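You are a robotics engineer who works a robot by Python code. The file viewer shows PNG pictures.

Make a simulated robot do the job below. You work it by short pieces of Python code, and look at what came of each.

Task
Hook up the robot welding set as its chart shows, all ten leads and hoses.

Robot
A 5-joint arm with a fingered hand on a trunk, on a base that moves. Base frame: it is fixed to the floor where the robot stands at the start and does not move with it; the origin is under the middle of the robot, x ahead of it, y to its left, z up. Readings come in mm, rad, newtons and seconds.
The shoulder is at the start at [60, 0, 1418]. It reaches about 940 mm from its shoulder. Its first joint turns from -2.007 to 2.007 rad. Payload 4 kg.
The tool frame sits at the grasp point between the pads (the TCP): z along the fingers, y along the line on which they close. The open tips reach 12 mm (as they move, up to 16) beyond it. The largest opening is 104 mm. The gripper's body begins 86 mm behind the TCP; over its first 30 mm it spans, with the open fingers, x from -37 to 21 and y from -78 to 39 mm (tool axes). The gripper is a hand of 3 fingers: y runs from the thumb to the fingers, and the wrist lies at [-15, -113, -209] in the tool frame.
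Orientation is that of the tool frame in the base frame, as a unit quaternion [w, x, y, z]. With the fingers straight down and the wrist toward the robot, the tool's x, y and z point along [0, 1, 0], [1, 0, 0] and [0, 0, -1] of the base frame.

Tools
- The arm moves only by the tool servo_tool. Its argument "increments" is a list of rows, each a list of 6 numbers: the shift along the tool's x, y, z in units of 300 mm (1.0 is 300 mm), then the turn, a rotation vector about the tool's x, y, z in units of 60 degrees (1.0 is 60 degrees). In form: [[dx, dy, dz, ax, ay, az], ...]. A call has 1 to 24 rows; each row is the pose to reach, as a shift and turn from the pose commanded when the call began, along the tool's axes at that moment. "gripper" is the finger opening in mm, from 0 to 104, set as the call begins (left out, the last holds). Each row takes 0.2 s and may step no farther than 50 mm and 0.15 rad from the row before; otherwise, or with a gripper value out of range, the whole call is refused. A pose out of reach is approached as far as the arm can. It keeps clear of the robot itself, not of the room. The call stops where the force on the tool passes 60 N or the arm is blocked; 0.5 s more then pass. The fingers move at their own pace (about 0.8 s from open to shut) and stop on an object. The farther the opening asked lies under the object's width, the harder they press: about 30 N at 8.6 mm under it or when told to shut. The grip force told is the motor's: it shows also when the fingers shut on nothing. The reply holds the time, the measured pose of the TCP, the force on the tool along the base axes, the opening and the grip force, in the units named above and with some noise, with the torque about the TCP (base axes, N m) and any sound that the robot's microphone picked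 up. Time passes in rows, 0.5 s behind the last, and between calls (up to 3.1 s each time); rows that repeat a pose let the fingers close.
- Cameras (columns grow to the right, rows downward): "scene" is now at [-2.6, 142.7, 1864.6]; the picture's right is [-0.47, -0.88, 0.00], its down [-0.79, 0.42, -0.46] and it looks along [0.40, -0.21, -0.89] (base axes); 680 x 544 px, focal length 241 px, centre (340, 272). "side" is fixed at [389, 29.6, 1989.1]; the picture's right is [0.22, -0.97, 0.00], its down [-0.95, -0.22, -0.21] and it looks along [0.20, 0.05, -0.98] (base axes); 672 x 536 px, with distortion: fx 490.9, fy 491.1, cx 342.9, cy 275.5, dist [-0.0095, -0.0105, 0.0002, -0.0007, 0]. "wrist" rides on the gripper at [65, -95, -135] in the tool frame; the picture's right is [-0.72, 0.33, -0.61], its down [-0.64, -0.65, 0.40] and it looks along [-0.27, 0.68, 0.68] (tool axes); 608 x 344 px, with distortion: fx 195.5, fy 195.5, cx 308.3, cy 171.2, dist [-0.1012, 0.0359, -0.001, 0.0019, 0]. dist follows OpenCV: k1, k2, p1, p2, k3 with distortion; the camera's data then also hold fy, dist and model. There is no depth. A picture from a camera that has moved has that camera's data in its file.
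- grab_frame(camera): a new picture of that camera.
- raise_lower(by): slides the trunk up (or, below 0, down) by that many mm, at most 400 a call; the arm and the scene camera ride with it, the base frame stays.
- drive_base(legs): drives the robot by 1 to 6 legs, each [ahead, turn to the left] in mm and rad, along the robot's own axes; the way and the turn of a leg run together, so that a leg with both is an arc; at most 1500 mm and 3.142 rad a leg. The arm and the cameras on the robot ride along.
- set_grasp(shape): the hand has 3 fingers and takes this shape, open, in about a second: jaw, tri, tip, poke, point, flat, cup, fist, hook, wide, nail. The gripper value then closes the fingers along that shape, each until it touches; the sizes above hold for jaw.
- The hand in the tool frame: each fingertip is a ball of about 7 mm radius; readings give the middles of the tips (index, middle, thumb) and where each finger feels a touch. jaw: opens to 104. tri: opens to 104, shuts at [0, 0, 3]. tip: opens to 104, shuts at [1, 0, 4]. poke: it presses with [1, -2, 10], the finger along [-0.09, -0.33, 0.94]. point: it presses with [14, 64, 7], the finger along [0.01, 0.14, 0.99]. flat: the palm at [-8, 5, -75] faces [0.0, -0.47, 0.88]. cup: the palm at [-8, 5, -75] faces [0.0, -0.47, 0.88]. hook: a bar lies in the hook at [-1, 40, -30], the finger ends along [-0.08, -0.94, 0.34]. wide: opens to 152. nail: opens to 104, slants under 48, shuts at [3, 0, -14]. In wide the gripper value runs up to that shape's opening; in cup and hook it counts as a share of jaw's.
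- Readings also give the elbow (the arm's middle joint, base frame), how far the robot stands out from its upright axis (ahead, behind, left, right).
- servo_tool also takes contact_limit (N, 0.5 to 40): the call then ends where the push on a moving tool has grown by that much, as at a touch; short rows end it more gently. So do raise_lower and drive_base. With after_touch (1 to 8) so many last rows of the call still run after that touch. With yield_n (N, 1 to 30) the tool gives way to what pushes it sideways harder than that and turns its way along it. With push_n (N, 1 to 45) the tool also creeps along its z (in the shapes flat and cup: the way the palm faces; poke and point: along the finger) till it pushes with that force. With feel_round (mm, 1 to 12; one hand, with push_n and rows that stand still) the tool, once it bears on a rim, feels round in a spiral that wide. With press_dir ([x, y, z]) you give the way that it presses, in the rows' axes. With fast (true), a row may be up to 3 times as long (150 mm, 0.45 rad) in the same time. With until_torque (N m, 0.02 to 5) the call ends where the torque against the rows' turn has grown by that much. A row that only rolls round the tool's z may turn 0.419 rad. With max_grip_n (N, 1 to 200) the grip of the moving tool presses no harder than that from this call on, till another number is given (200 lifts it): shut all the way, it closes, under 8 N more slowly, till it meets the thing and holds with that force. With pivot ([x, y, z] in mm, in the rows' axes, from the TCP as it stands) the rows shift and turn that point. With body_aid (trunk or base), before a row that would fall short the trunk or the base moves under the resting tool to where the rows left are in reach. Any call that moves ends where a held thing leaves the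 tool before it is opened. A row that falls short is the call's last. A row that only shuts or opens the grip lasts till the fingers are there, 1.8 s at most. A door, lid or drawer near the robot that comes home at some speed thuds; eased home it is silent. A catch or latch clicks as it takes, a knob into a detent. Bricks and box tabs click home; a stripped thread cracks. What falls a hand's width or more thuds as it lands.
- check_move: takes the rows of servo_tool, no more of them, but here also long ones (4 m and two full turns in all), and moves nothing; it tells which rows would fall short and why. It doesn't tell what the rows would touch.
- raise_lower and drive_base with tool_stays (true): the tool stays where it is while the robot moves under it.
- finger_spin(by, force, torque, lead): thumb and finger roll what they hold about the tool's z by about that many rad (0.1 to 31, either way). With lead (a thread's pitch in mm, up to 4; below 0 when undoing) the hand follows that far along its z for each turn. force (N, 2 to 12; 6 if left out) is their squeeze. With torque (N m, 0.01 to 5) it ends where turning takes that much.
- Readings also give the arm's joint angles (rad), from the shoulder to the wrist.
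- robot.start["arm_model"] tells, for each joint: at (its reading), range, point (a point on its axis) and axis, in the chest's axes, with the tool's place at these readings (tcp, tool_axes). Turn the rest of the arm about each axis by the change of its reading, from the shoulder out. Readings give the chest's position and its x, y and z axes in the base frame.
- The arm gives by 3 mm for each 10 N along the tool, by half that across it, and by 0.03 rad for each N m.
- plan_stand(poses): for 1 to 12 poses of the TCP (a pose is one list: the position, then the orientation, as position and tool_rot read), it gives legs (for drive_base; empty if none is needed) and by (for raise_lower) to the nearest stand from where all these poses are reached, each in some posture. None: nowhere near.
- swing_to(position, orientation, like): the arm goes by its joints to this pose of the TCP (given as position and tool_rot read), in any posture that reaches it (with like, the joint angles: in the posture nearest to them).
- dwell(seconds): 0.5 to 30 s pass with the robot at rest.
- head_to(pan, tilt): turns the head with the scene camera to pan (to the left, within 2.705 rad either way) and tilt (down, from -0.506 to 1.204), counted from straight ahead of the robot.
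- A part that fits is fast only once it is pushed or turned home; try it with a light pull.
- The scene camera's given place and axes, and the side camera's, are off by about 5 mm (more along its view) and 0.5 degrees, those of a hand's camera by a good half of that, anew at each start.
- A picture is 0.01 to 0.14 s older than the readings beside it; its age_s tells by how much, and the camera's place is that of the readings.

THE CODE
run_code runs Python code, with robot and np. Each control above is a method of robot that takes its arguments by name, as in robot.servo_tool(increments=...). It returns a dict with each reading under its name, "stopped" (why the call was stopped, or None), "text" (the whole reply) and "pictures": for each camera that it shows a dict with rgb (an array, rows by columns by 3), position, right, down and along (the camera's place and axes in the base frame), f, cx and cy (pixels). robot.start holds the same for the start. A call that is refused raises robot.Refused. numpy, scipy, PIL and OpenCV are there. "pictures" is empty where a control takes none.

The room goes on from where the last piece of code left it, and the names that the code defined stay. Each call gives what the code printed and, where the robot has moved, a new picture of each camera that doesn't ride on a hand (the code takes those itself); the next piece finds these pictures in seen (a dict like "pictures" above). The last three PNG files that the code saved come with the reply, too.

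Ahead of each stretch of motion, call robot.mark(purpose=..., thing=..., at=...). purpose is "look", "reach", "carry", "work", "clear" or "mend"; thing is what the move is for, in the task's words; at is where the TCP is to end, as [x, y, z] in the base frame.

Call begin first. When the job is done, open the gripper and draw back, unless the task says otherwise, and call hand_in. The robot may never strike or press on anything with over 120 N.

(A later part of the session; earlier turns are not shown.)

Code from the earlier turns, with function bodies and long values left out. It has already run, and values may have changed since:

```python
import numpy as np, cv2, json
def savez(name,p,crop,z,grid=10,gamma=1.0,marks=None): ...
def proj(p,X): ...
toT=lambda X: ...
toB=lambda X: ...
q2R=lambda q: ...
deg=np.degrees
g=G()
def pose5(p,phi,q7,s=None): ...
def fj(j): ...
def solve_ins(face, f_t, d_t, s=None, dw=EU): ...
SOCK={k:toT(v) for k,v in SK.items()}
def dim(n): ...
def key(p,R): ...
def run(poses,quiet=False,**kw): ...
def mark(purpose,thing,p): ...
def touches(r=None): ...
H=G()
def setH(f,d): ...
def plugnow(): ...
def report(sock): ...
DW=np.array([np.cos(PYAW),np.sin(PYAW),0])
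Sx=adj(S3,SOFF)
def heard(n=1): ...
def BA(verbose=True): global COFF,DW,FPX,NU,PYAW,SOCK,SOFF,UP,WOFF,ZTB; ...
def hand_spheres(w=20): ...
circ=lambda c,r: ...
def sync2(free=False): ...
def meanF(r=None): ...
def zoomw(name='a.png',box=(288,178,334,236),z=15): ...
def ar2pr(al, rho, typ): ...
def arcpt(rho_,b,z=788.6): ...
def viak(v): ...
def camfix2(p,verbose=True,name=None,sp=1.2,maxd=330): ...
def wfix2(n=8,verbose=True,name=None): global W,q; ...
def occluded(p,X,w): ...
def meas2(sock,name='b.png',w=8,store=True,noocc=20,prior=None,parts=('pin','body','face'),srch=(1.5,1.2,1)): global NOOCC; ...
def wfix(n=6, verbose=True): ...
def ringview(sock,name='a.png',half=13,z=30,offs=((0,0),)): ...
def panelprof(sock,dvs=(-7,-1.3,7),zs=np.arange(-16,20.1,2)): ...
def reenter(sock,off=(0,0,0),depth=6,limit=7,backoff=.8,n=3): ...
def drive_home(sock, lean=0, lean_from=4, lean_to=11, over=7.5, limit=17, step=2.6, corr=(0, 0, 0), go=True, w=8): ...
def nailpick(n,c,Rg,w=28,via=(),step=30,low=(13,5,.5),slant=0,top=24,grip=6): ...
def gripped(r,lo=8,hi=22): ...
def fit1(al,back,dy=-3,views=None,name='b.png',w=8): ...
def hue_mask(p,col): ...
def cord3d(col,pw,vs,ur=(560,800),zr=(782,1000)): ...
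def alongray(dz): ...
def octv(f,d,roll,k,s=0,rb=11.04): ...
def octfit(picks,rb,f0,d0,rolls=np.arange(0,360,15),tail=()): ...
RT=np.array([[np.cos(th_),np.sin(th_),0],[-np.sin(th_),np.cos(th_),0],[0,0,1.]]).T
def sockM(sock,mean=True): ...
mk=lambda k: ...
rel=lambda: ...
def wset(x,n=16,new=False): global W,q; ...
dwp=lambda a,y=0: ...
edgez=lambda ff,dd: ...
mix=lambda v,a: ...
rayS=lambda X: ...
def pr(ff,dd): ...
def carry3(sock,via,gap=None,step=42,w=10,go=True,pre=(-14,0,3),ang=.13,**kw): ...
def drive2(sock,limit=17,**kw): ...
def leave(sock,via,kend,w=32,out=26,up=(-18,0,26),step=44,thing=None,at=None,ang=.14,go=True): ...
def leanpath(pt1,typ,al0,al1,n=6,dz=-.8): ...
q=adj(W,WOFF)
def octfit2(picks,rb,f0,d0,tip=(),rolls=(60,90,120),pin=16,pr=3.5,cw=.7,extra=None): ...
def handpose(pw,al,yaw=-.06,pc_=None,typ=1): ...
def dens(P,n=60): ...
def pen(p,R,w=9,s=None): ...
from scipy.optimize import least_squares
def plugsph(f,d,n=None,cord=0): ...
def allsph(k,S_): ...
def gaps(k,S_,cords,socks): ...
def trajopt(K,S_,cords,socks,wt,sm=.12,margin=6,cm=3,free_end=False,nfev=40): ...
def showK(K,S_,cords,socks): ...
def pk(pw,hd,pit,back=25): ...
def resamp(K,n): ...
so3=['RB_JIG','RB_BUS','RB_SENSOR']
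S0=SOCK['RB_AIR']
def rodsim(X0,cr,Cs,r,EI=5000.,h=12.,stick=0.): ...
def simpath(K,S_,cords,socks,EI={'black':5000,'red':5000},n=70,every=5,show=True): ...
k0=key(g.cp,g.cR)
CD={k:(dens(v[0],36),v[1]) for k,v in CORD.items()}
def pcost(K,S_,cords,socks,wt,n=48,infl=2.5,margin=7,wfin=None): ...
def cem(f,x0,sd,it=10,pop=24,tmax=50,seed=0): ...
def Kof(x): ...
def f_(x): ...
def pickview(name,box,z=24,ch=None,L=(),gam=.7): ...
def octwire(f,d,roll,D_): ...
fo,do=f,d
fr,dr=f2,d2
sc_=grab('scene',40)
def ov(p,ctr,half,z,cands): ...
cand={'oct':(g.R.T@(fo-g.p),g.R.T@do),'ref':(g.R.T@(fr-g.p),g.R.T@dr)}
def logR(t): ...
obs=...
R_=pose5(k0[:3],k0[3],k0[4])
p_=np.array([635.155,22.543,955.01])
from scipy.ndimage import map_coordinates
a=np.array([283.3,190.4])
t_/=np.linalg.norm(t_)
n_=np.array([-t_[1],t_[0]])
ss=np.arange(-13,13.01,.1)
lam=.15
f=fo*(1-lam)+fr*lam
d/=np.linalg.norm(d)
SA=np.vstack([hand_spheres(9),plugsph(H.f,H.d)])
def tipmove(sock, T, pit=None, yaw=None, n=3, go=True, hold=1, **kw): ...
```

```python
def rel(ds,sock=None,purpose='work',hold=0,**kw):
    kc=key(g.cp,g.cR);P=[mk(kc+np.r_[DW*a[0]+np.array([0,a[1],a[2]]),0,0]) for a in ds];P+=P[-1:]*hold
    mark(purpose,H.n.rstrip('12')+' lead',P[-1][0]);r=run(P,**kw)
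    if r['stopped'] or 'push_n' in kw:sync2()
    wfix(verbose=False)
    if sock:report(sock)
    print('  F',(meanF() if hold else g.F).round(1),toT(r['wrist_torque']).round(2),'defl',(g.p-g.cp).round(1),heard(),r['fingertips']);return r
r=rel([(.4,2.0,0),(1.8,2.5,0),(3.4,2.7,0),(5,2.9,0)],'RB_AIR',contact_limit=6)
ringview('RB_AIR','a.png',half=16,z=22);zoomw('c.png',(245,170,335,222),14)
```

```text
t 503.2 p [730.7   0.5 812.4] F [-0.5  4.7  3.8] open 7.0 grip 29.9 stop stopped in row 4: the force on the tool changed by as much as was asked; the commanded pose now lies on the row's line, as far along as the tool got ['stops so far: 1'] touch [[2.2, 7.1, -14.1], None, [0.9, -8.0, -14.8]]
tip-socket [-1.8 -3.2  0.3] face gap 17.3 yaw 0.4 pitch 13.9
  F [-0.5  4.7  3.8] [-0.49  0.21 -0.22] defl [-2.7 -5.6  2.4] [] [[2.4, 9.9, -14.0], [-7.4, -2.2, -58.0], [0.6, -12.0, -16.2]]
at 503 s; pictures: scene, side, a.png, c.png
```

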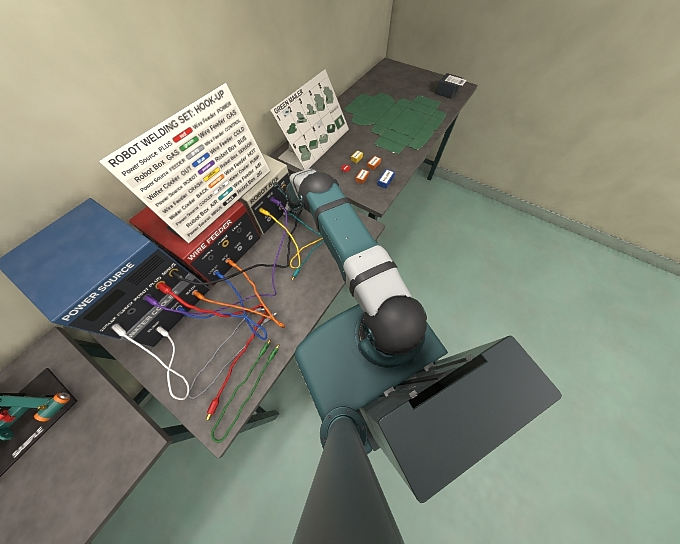

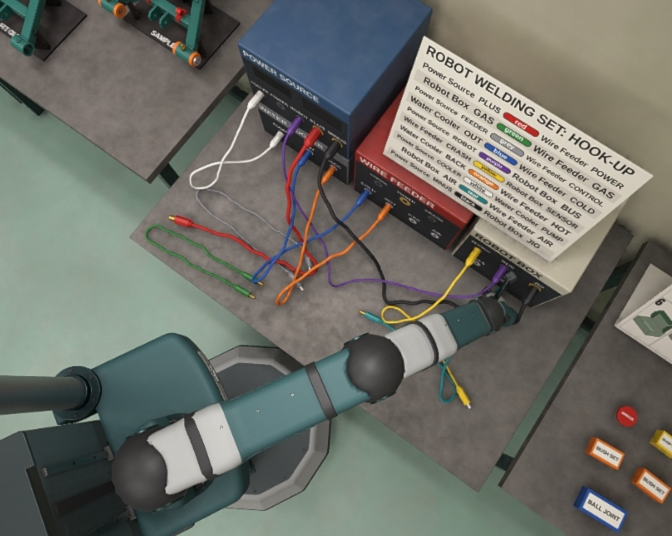

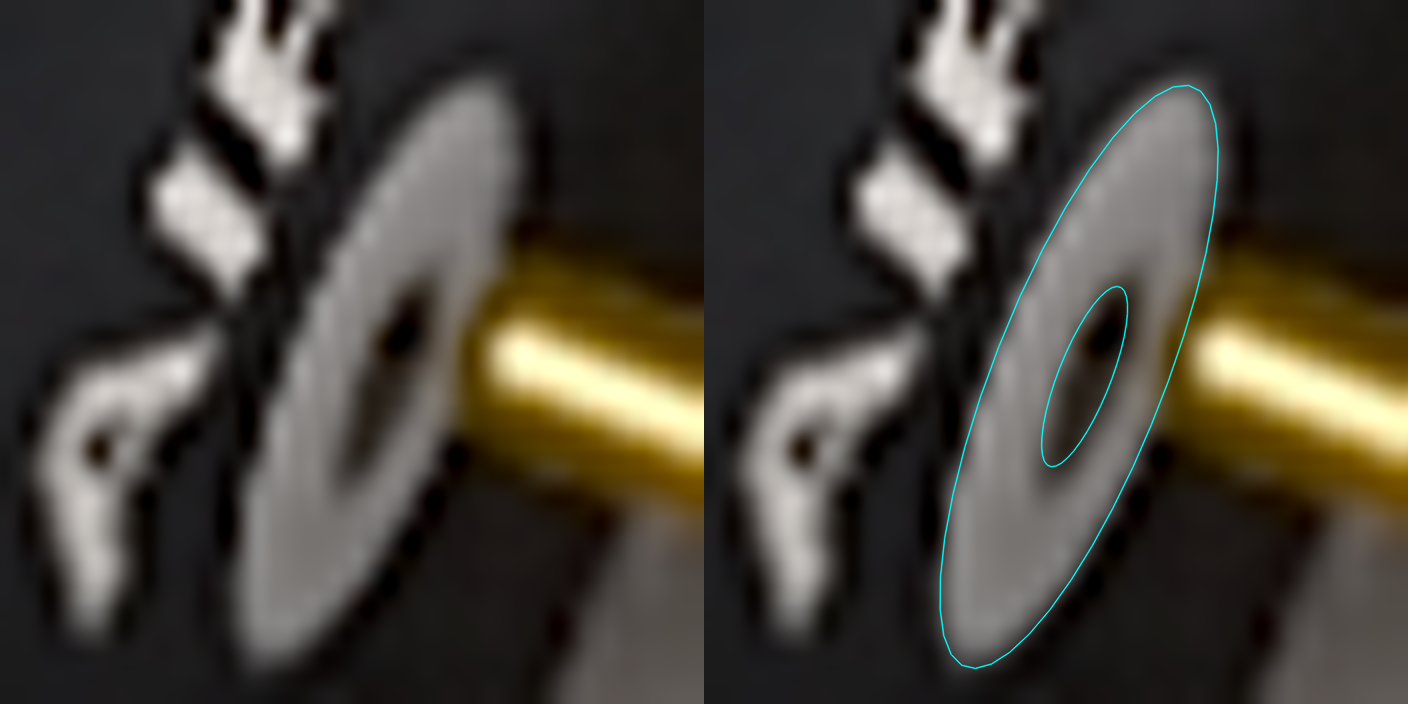

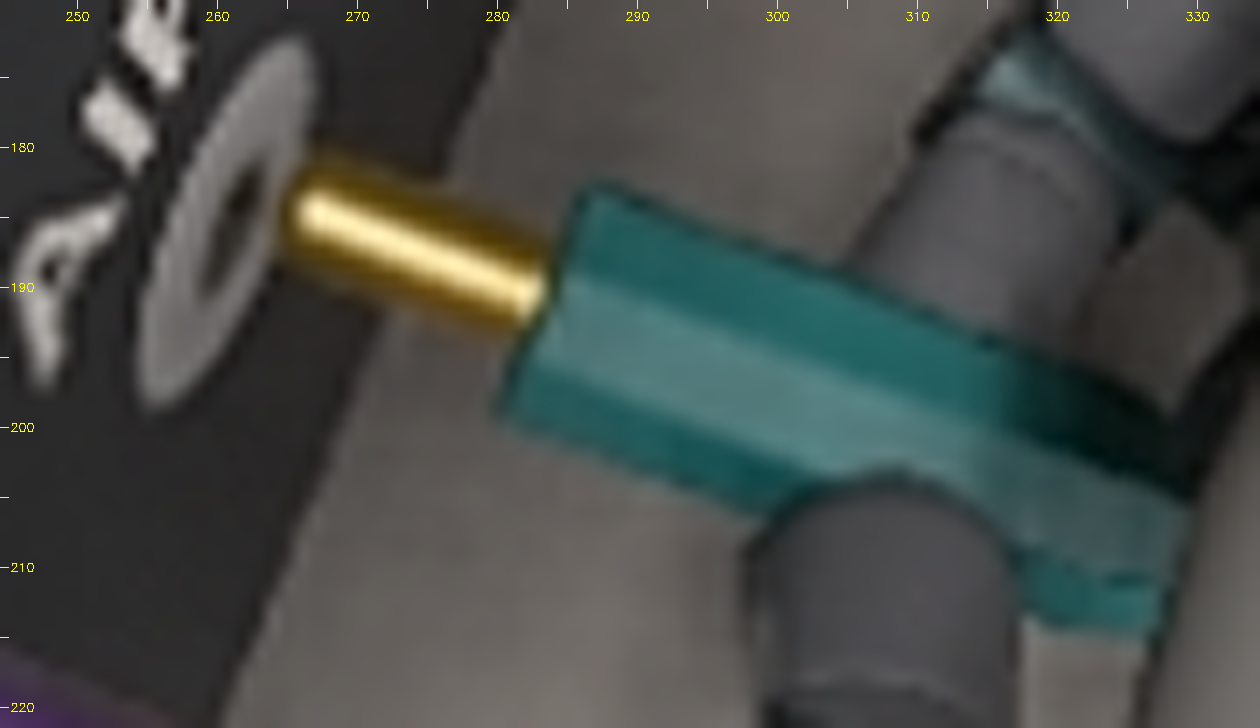

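```python
r=rel([(.5,4.6,-.6),(2,5,-.6),(3.7,5.2,-.6)],'RB_AIR',hold=1)
ringview('RB_AIR','a.png',half=16,z=22)
```

```text
t 504.1 p [731.2   5.7 810.8] F [-4.7  2.   3.3] open 7.0 grip 30.5 stop None ['stops so far: 1'] touch [[2.9, 7.2, -14.5], None, [0.2, -8.5, -14.9]]
   off [-6.  -5.5  1.8] [-0.31  0.12  0.1 ]
tip-socket [-0.1  2.3 -1. ] face gap 15.7 yaw 0.8 pitch 14.0
  F [-4.7  2.   3.3] [-0.32  0.13 -0.27] defl [-4.8 -5.5  1.6] [] [[2.4, 9.9, -14.0], [-7.4, -2.2, -58.0], [0.6, -12.0, -16.2]]
at 504 s; pictures: scene, side, a.png
```

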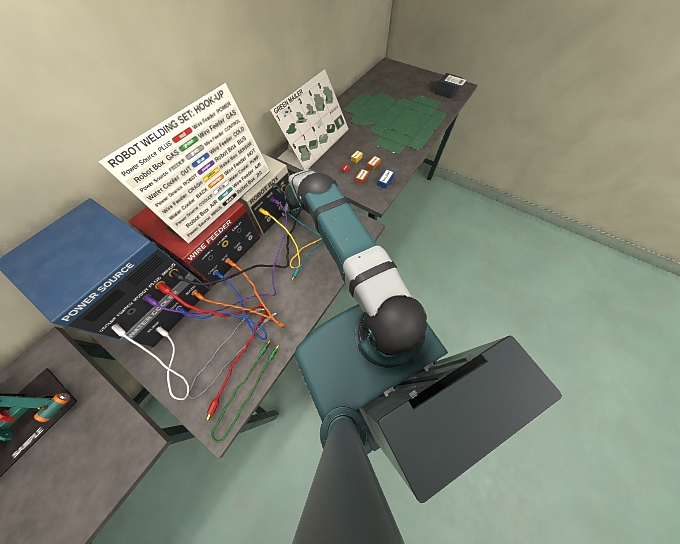

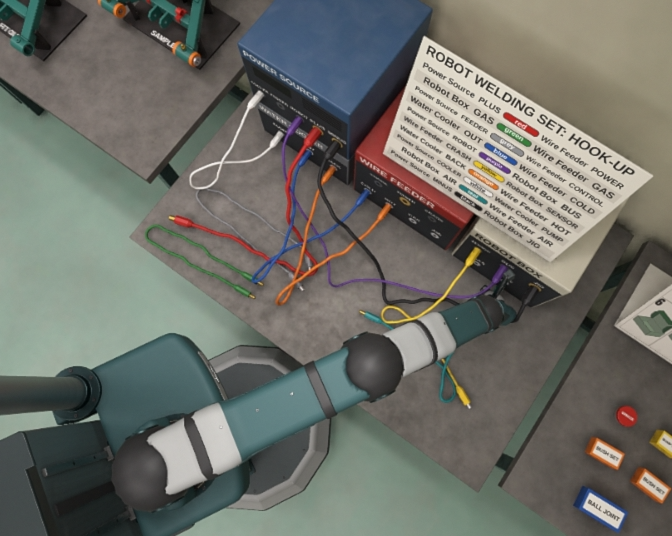

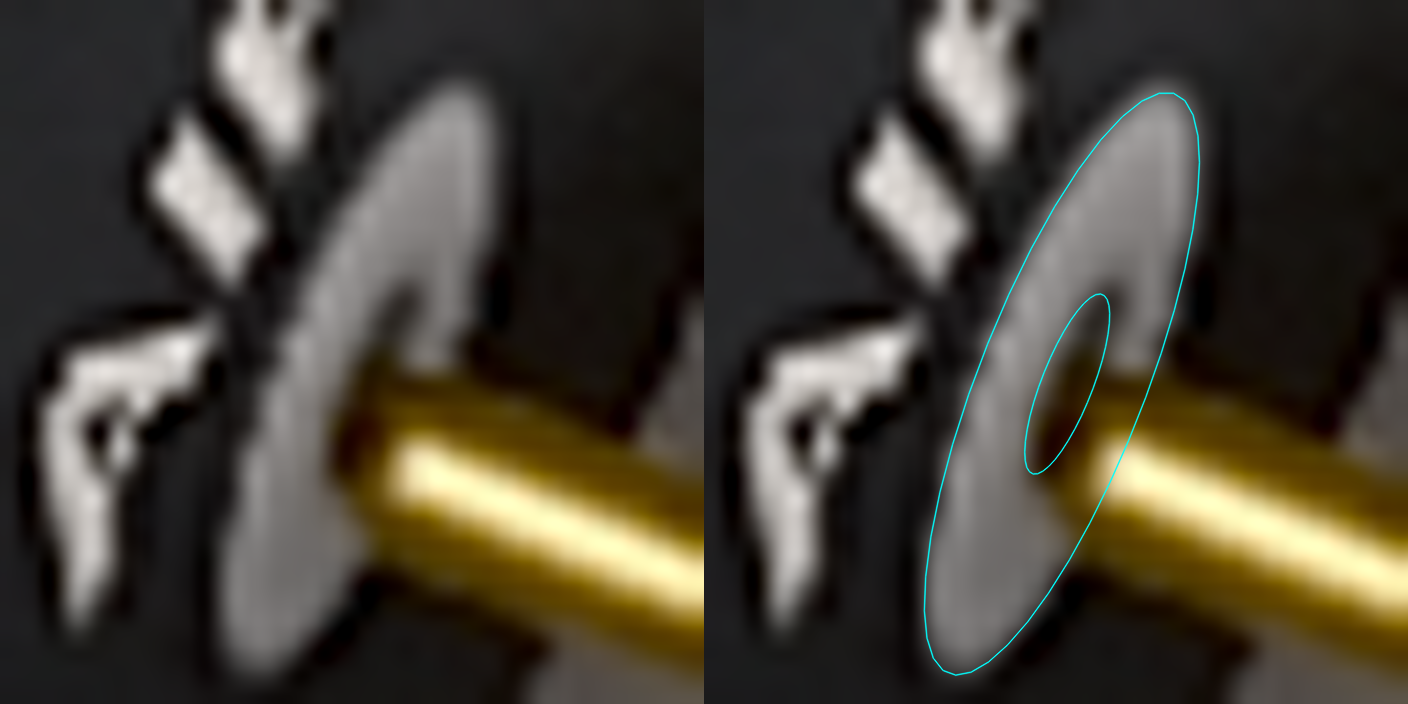

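```python
r=rel([(-1.2,-1.4,.5),(-1,-2.3,.9),(.6,-2.3,.9),(2.2,-2.3,.9)],'RB_AIR',hold=1)
ringview('RB_AIR','a.png',half=16,z=22)
```

```text
t 505.2 p [732.3   4.7 809.9] F [-8.7  2.7  2.9] open 7.0 grip 30.2 stop None ['stops so far: 1'] touch [[2.8, 6.5, -13.1], None, [0.5, -8.4, -15.7]]
   off [-7.1 -4.2 -0. ] [-0.29  0.32  0.09]
tip-socket [ 0.4  0.2 -1.3] face gap 15.1 yaw 0.7 pitch 13.8
  F [-8.7  2.7  2.9] [-0.4   0.05 -0.31] defl [-6.5 -5.3  0.6] [] [[2.4, 9.9, -14.0], [-7.4, -2.2, -58.0], [-0.6, -12.2, -15.7]]
at 505 s; pictures: scene, side, a.png
```

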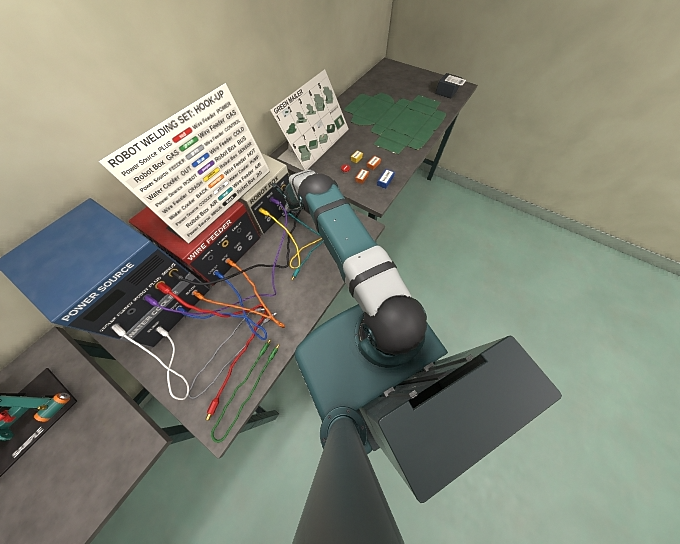

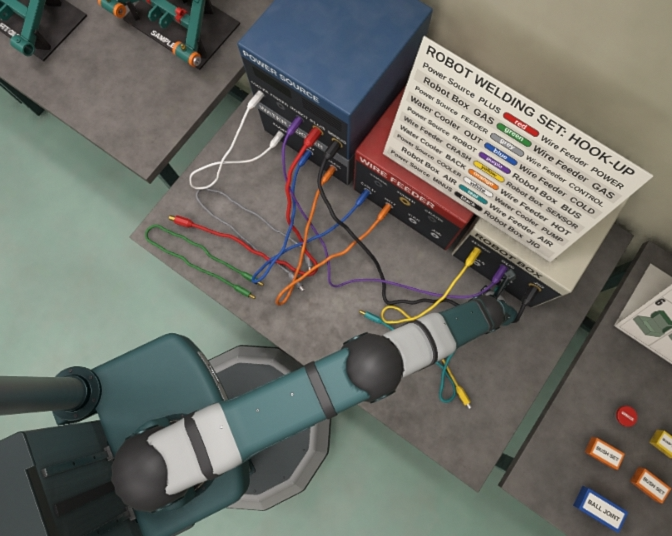

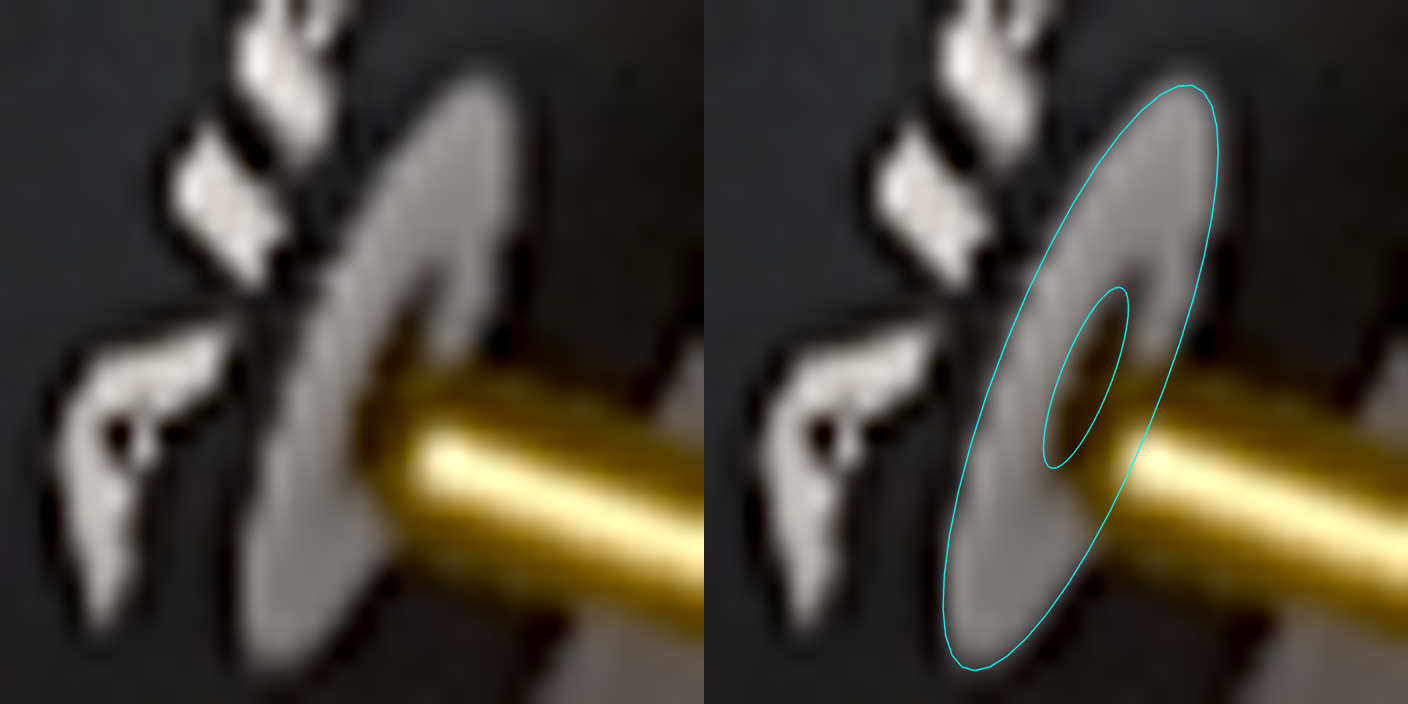

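```python
r=rel([(-2,-.2,.3),(-3.8,-.3,.8)],'RB_AIR',hold=1)
ringview('RB_AIR','a.png',half=16,z=22);pickview('b.png',(252,172,296,206),22,L=[np.array([plugnow()[0],plugnow()[0]+16*plugnow()[1]]),circ(S0,3.5)])
```

```text
t 506.4 p [731.    4.8 812.3] F [-3.   3.3  2.7] open 7.0 grip 30.1 stop None ['stops so far: 1'] touch [[2.9, 6.6, -13.5], None, [1.1, -7.8, -15.0]]
   off [-4.6 -3.7  1.7] [-0.38  0.01  0.05]
tip-socket [-0.3  1.   0.3] face gap 15.8 yaw 0.5 pitch 14.1
  F [-3.   3.3  2.7] [-0.31  0.09 -0.27] defl [-3.3 -4.1  1.2] [] [[2.9, 9.2, -13.6], [-7.4, -2.2, -58.0], [-0.6, -12.2, -15.7]]
at 506 s; pictures: scene, side, a.png, b.png
```

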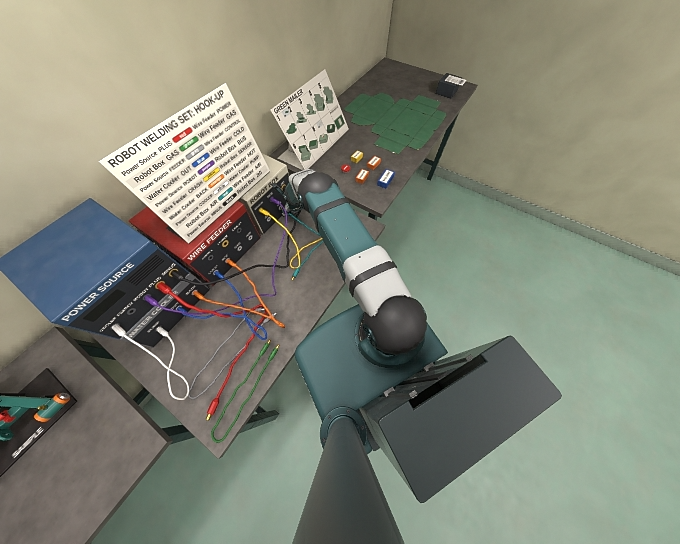

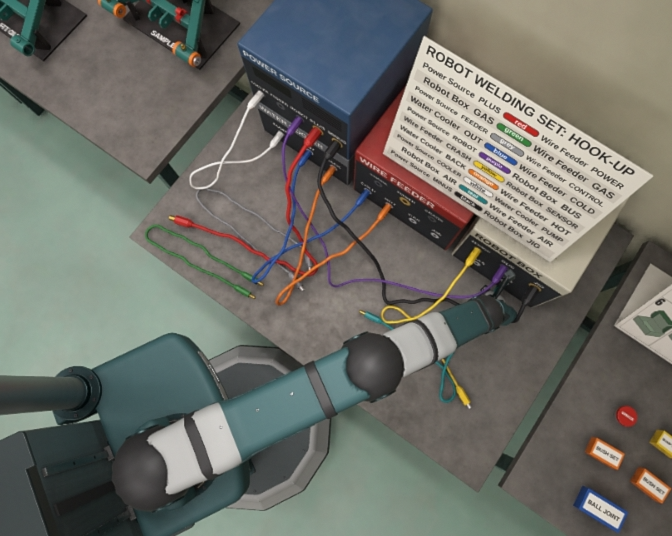

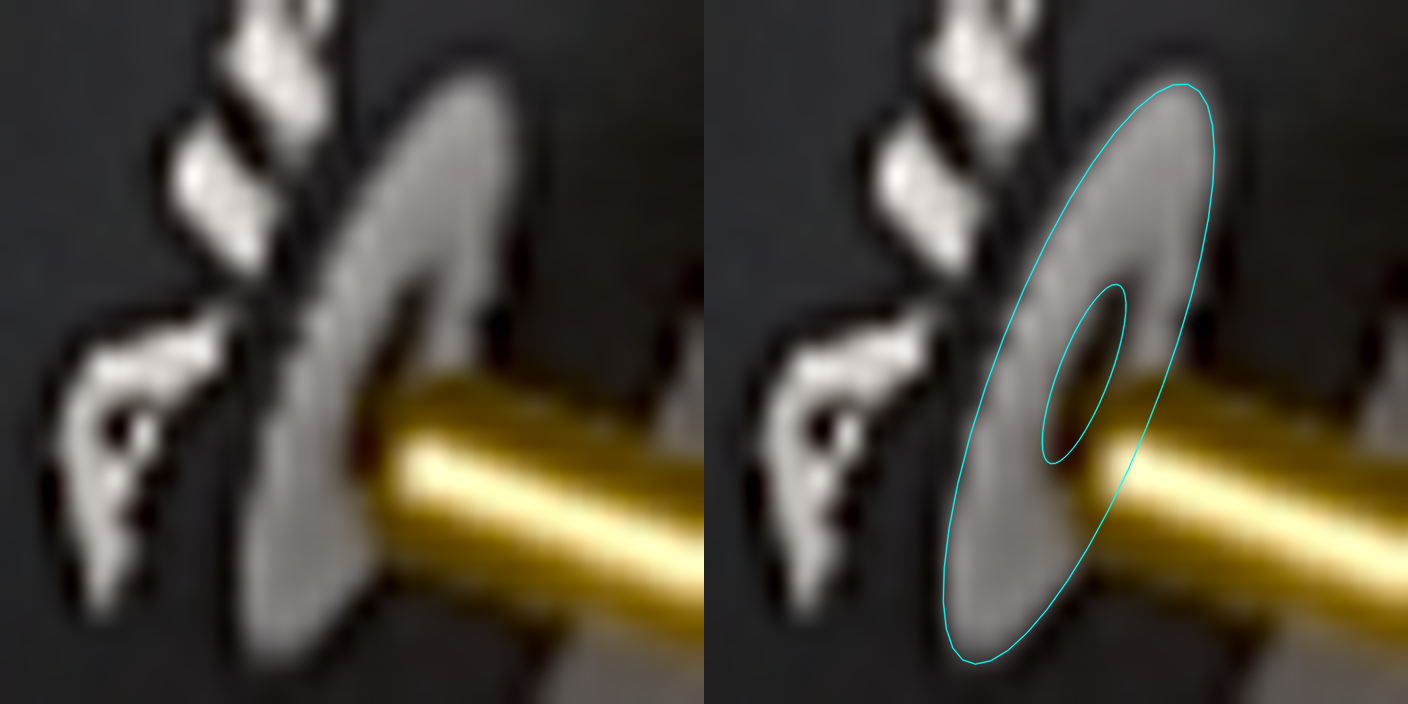

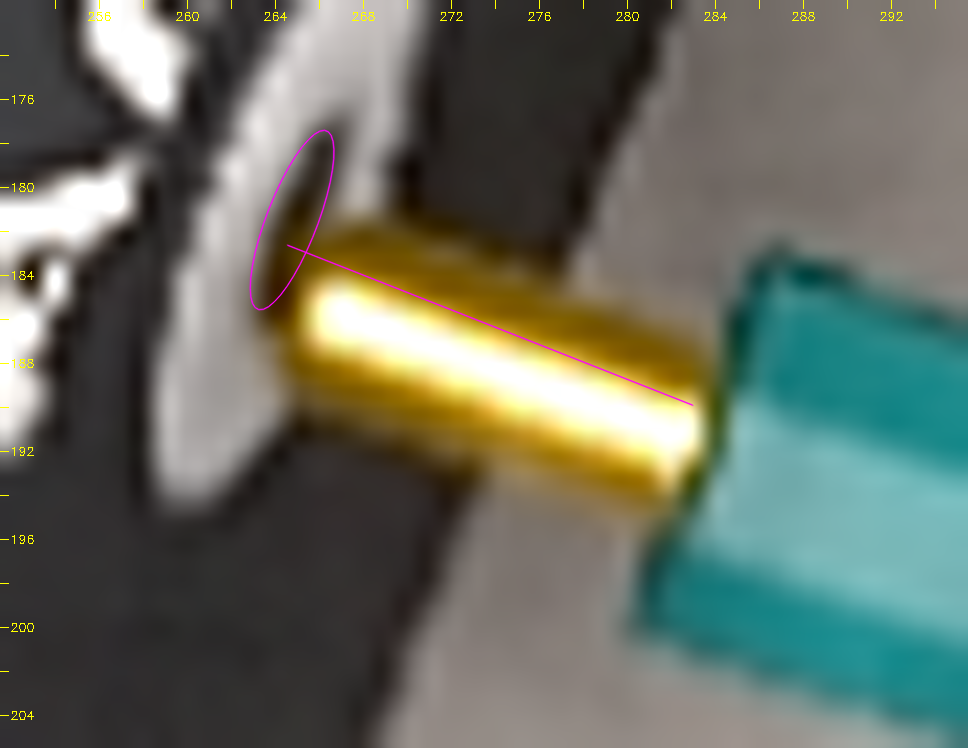

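```python
def nudge(tip_uv,face_uv):
    # keep the depths along the line of sight, take the picture positions of the tip and the face
    f,d=plugnow();pin=dim(H.n)['pin'];cam=toT(q['position']);out=[]
    for X,uv in((f+pin*d,tip_uv),(f,face_uv)):
        l=(X-cam)/np.linalg.norm(X-cam);o=least_squares(lambda x:np.r_[proj(q,toB(X+x)).ravel()-uv,x@l],np.zeros(3));out.append(X+o.x)
    d=(out[0]-out[1]);d/=np.linalg.norm(d);setH(out[1],d)
nudge((263.9,184.8),(283.2,191.3));report('RB_AIR')
r=rel([(-.8,-1.6,0),(-.8,-2.7,0)],'RB_AIR',hold=1)
pickview('b.png',(252,172,296,206),22,L=[np.array([plugnow()[0],plugnow()[0]+16*plugnow()[1]]),circ(S0,3.5)])
```

```text
tip-socket [-0.8  2.7 -0.1] face gap 16.4 yaw 3.4 pitch 13.5
t 507.2 p [730.6   1.1 812.2] F [-1.7  3.3  3.3] open 7.0 grip 29.7 stop None ['stops so far: 1'] touch [[3.2, 6.9, -14.0], None, [0.8, -8.5, -15.5]]
   off [-4.2 -4.8  1.5] [-0.34  0.1   0.18]
tip-socket [-1.6 -0.2  0.2] face gap 17.2 yaw 3.3 pitch 13.4
  F [-1.7  3.3  3.3] [-0.35  0.13 -0.29] defl [-3.3 -4.3  1.5] [] [[2.9, 9.2, -13.6], [-7.4, -2.2, -58.0], [-0.6, -12.2, -15.7]]
at 507 s; pictures: scene, side, b.png
```

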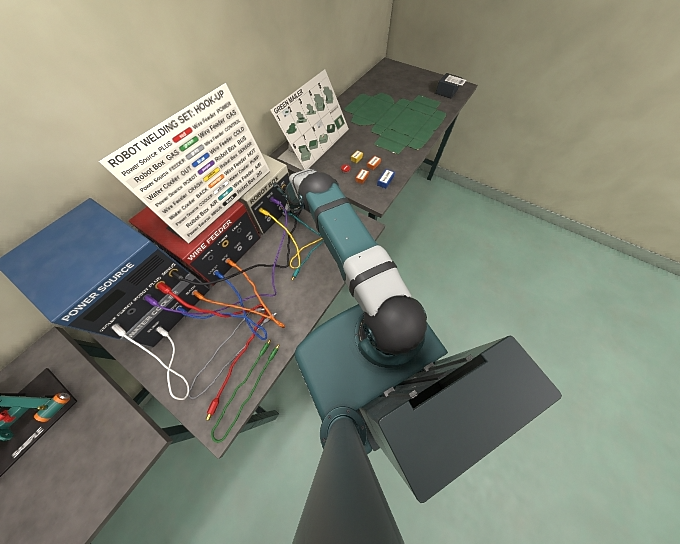

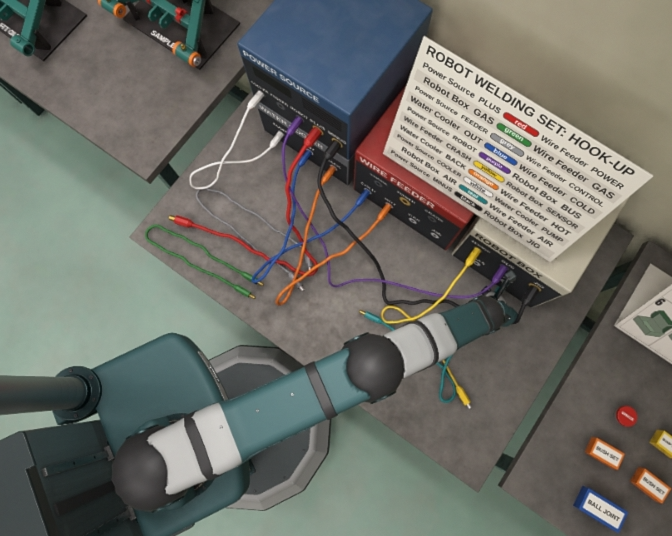

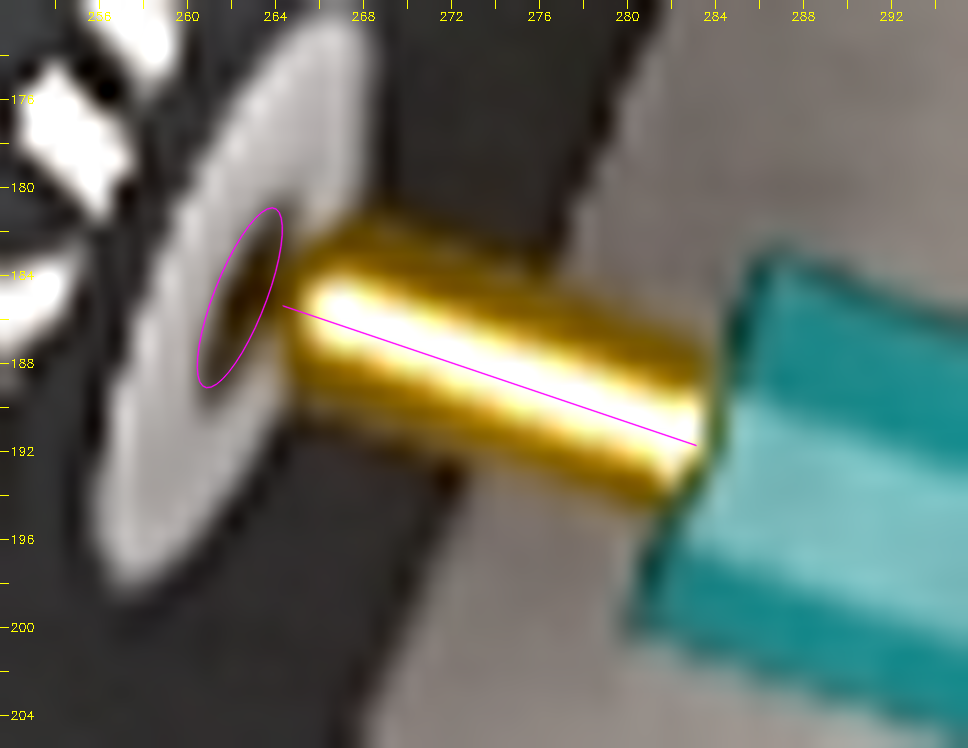

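```python
r=rel([(1.4,.4,0),(3.4,.6,0),(5.5,.7,0)],'RB_AIR',hold=1)
pickview('b.png',(252,168,296,206),22,L=[np.array([plugnow()[0],plugnow()[0]+16*plugnow()[1]]),circ(S0,3.5)])
```

```text
t 508.3 p [735.9   3.  812. ] F [-4.4  4.1  4.1] open 7.0 grip 30.7 stop None ['stops so far: 1'] touch [[3.3, 7.5, -13.5], None, [1.3, -7.8, -15.4]]
   off [-4.4 -3.6  1.3] [-0.22 -0.03 -0.13]
tip-socket [ 3.4  0.8 -0.4] face gap 12.1 yaw 3.3 pitch 13.6
  F [-4.4  4.1  4.1] [-0.28 -0.07 -0.34] defl [-3.7 -3.9  0.8] [] [[2.4, 10.5, -13.9], [-7.4, -2.2, -58.0], [-0.6, -12.2, -15.7]]
at 508 s; pictures: scene, side, b.png
```

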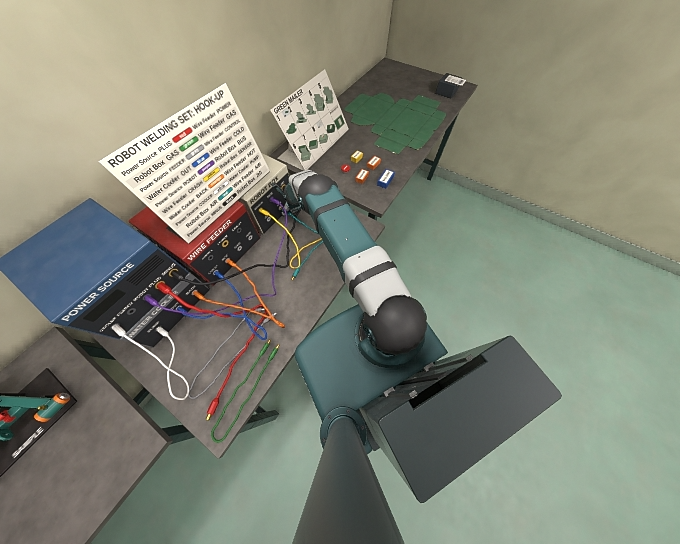

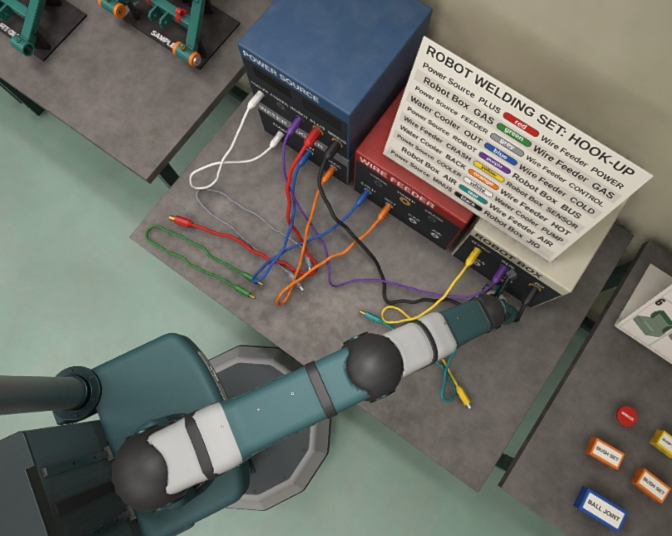

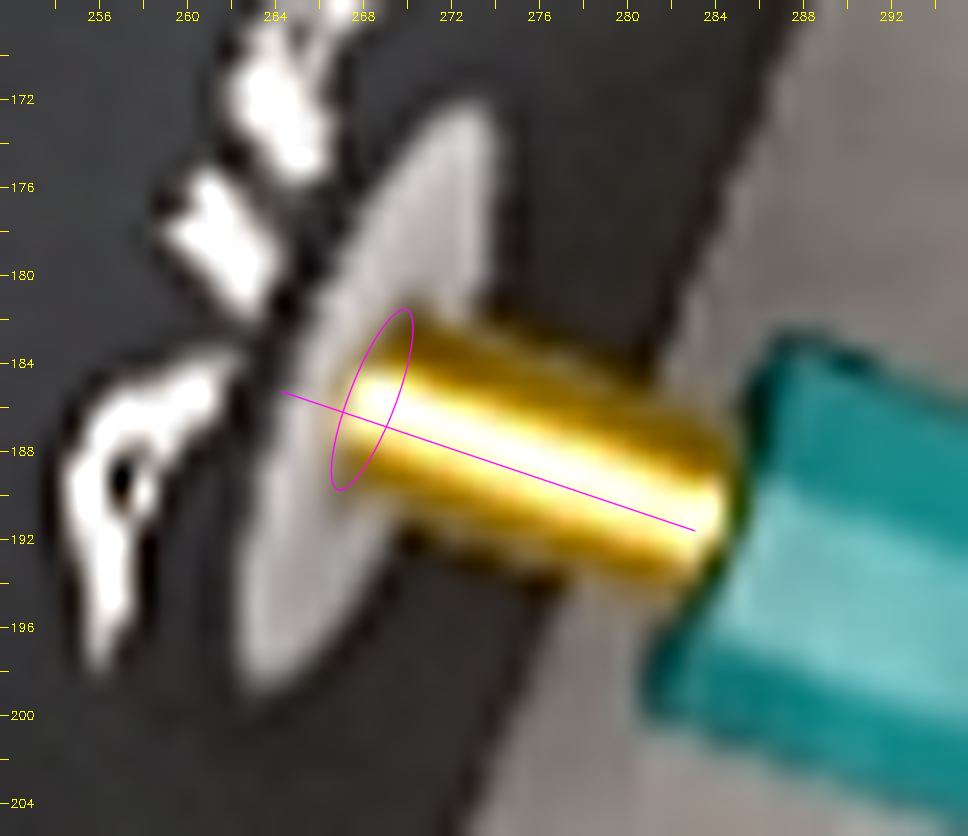

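```python
nudge((265.2,185.0),(284.4,191.4));report('RB_AIR')
pc=np.mean([np.mean([touches(l)[i] for l in g.log[-4:]],0) for i in(0,2)],0);back=(H.f-pc)@H.d;pc=H.f-back*H.d;print(pc,back,H.d)
for yw in(-.06,-.13,-.2):
  for al in (30,33,36,39):
    o=gaps(key(*handpose(S0-DW*back,al,yw)),hand_spheres(9),{'purple':CD['purple']},so3)
    print(yw,al,{k:(int(round(v.min())),int(np.unravel_index(v.argmin(),v.shape)[0])) for k,v in o.items() if v.min()<20})
```

```text
tip-socket [ 2.5  0.3 -0.6] face gap 13.1 yaw 3.4 pitch 13.2
[  2.565   0.387 -15.467] 24.117103553799524 [ 0.922 -0.196  0.333]
-0.06 30 {'purple': (-1, 22), 'RB_JIG': (7, 25), 'RB_BUS': (-5, 22), 'panel': (4, 33)}
-0.06 33 {'purple': (-1, 23), 'RB_JIG': (11, 25), 'RB_BUS': (-4, 22), 'panel': (11, 33)}
-0.06 36 {'purple': (-2, 23), 'RB_JIG': (16, 25), 'RB_BUS': (-2, 22), 'panel': (14, 18)}
-0.06 39 {'purple': (-2, 23), 'RB_JIG': (20, 24), 'RB_BUS': (0, 22), 'panel': (15, 18)}
-0.13 30 {'purple': (-1, 22), 'RB_JIG': (6, 25), 'RB_BUS': (-6, 22), 'panel': (-4, 33)}
-0.13 33 {'purple': (-1, 22), 'RB_JIG': (11, 25), 'RB_BUS': (-5, 22), 'panel': (4, 33)}
-0.13 36 {'purple': (-1, 23), 'RB_JIG': (15, 25), 'RB_BUS': (-4, 22), 'panel': (11, 33)}
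-0.13 39 {'purple': (-1, 23), 'RB_JIG': (19, 25), 'RB_BUS': (-3, 22), 'panel': (12, 18)}
-0.2 30 {'purple': (1, 22), 'RB_JIG': (5, 25), 'RB_BUS': (-6, 22), 'panel': (-11, 33)}
-0.2 33 {'purple': (0, 22), 'RB_JIG': (9, 25), 'RB_BUS': (-6, 22), 'panel': (-3, 33)}
-0.2 36 {'purple': (-1, 22), 'RB_JIG': (14, 25), 'RB_BUS': (-6, 22), 'panel': (4, 33)}
-0.2 39 {'purple': (-1, 23), 'RB_JIG': (18, 25), 'RB_BUS': (-5, 22), 'panel': (10, 18)}
at 508 s; pictures: none, as the robot has not moved
```

```python
def relevel(sock,al,yaw,gap,n=6,grip=8,typ=1,corr=(0,0,0),go=True):
    kA=key(g.p,g.R);kB=key(*handpose(SOCK[sock]-DW*(back+gap)+np.array(corr,float),al,yaw,typ=typ));kc=key(g.cp,g.cR)
    pA=g.p+g.R@pc;pB=SOCK[sock]-DW*(back+gap)+np.array(corr,float);pcmd=g.cp+g.cR@pc;P=[]
    for i in range(1,n+1):
        a=i/n;a=a*a*(3-2*a)*.5+a*.5;k=kc+(kB-kA)*a;dp=pB-pA;du=dp@DW;pw=pcmd+(dp-du*DW)*a+du*DW*a*a
        for _ in range(2):R=pose5(k[:3],k[3],k[4]);k[:3]=pw-R@pc
        P.append(mk(k))
    print('pinch shift',(pB-pA).round(1),'turn',deg(kB[3:]-kA[3:]).round(1))
    if not go:return P
    mark('work',H.n.rstrip('12')+' lead',P[-1][0]);r=run([(g.cp,g.cR)]+P+P[-1:],gripper=0,max_grip_n=grip)
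    wfix(verbose=False);pw=g.p+g.R@pc;d=SOCK[sock]+DW*2-pw;d/=np.linalg.norm(d);H.d=g.R.T@d;H.f=pc+back*H.d;report(sock)
    print('  F',meanF().round(1),toT(r['wrist_torque']).round(2),'defl',(g.p-g.cp).round(1),'pinch-axis',(pw-SOCK[sock]).round(1),heard(),r['fingertips']);return r
r=relevel('RB_AIR',38,-.10,9.5,corr=(0,-.8,.5))
savez('a.png',q,(150,60,450,344),3,grid=10,gamma=.9)
pickview('b.png',(256,168,336,222),14,L=[np.array([plugnow()[0]-36*plugnow()[1],plugnow()[0],plugnow()[0]+16*plugnow()[1]]),circ(S0,3.5),circ(plugnow()[0],7.3)])
```

```text
pinch shift [ 2.9  1.2 10.3] turn [-3.7  8.2]
t 510.0 p [739.9   5.5 819.7] F [-7.4  2.8 -0.8] open 7.1 grip 8.6 stop None ['stops so far: 1'] touch [[3.4, 6.6, -13.1], None, [0.7, -7.6, -15.2]]
   off [-5.3 -1.9 -2.1] [ 0.05  0.19 -0.38]
tip-socket [ 5.6 -0.1  0.1] face gap 10.3 yaw -1.5 pitch 1.6
  F [-7.4  2.8 -0.8] [-0.14 -0.03 -0.3 ] defl [-4.6 -2.1 -0.8] pinch-axis [-34.4   0.9  -1. ] [] [[3.2, 11.3, -13.5], [-7.4, -2.2, -58.0], [1.3, -12.7, -14.2]]
at 510 s; pictures: scene, side, a.png, b.png
```

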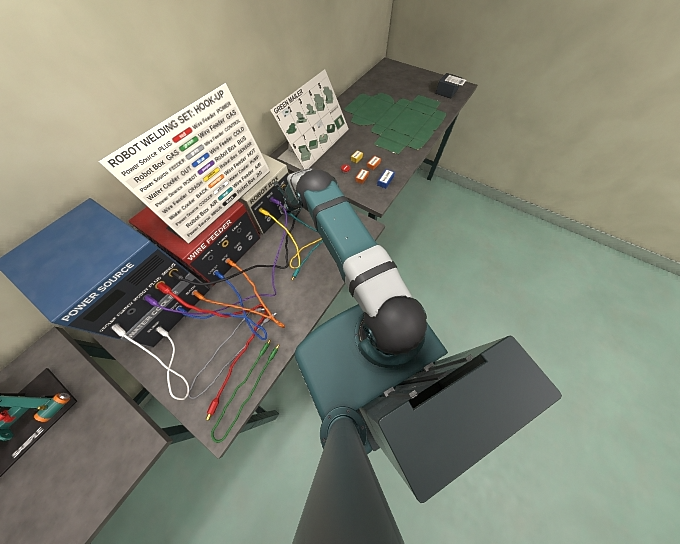

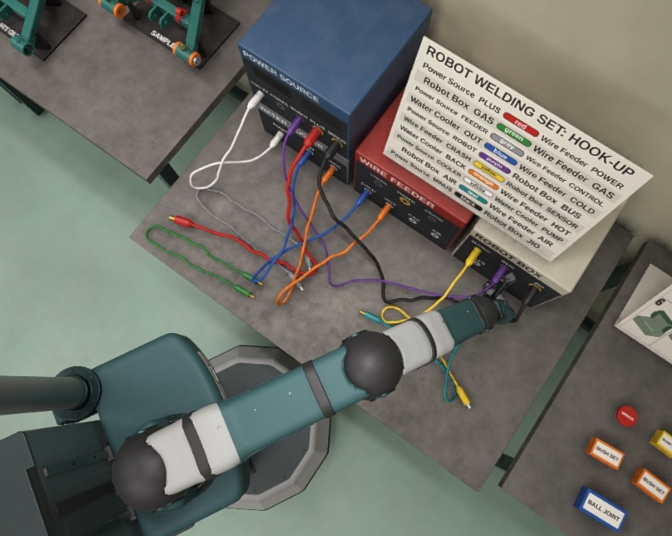

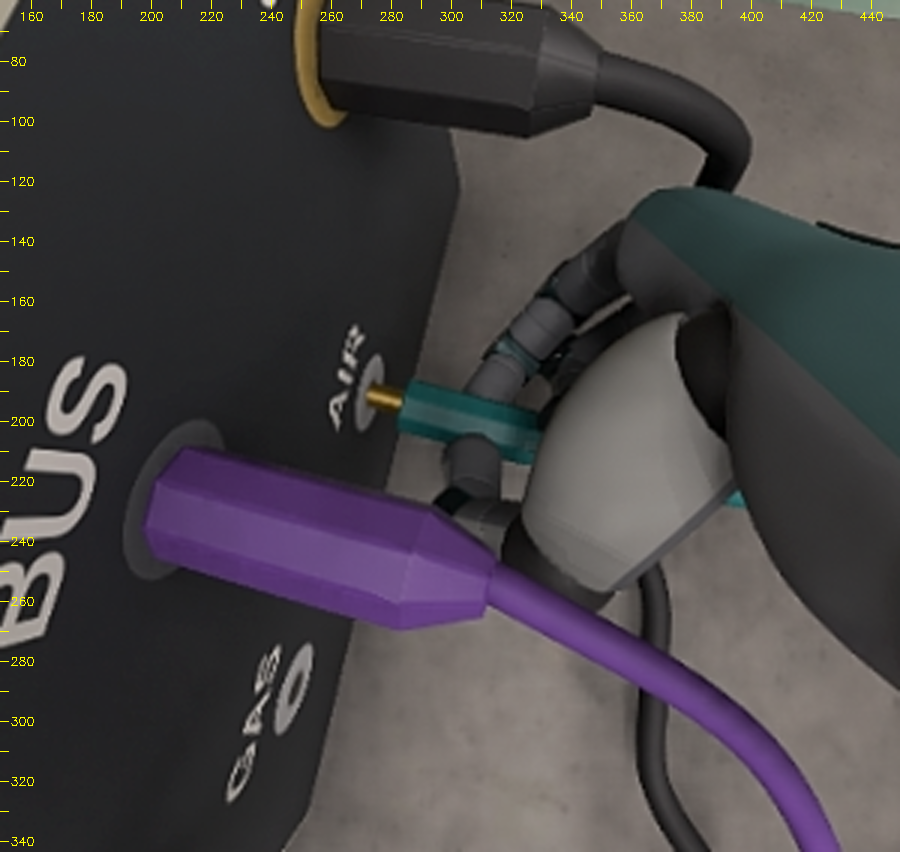

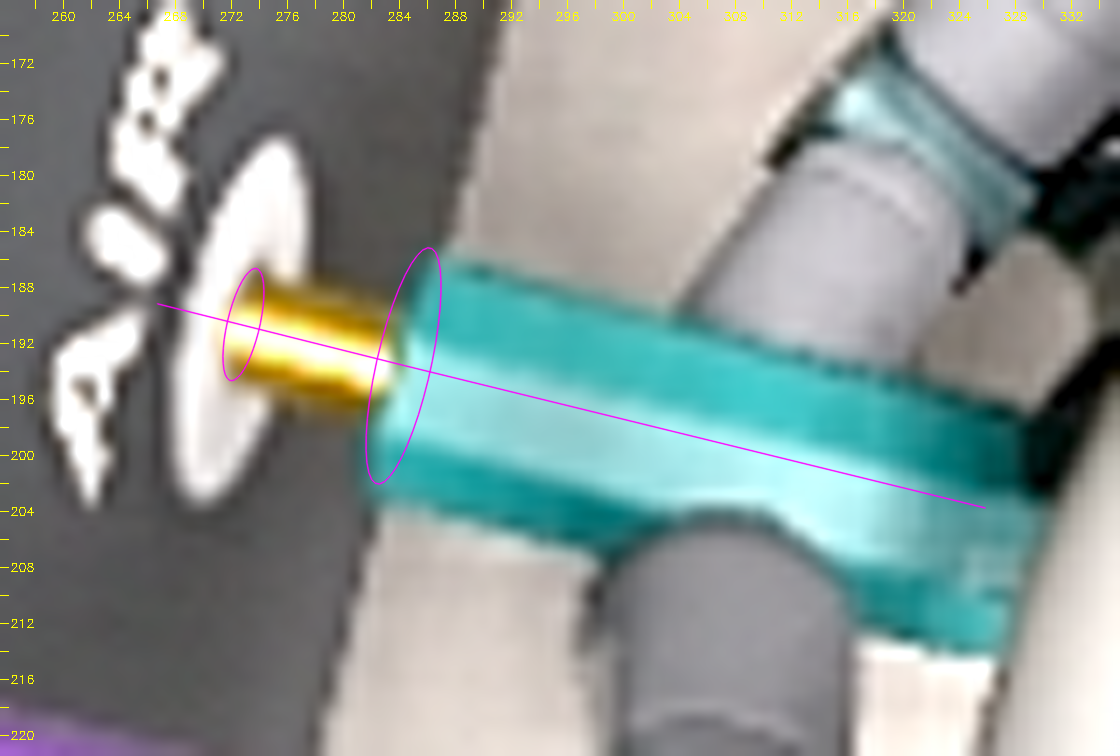

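```python
r=rel([(-.5,-.8,.5),(0,-1.1,.8),(2,-1.1,.8),(4,-1.1,.8),(6,-1.1,.8)],'RB_AIR',hold=1,gripper=0,max_grip_n=200)
savez('a.png',q,(200,120,420,344),4,grid=10,gamma=.9)
pickview('b.png',(256,168,336,222),14,L=[np.array([plugnow()[0]-36*plugnow()[1],plugnow()[0],plugnow()[0]+16*plugnow()[1]]),circ(S0,3.5),circ(plugnow()[0],7.3)])
```

```text
t 511.2 p [744.5   4.2 821. ] F [-10.8   4.2  -0.9] open 5.8 grip 29.8 stop None ['stops so far: 1'] touch [[3.8, 6.8, -13.5], [-11.8, 4.3, -31.0], [0.8, -7.3, -14.5]]
   off [-6.6 -2.1 -1.6] [ 0.12  0.3  -0.41]
tip-socket [ 9.8 -0.8 -0.1] face gap 6.2 yaw -1.4 pitch 1.5
  F [-10.8   4.2  -0.9] [-0.1  -0.03 -0.32] defl [-6.5 -1.7 -1.7] [] [[3.2, 9.3, -13.6], [-7.5, -1.9, -58.6], [0.5, -12.5, -14.9]]
at 511 s; pictures: scene, side, a.png, b.png
```

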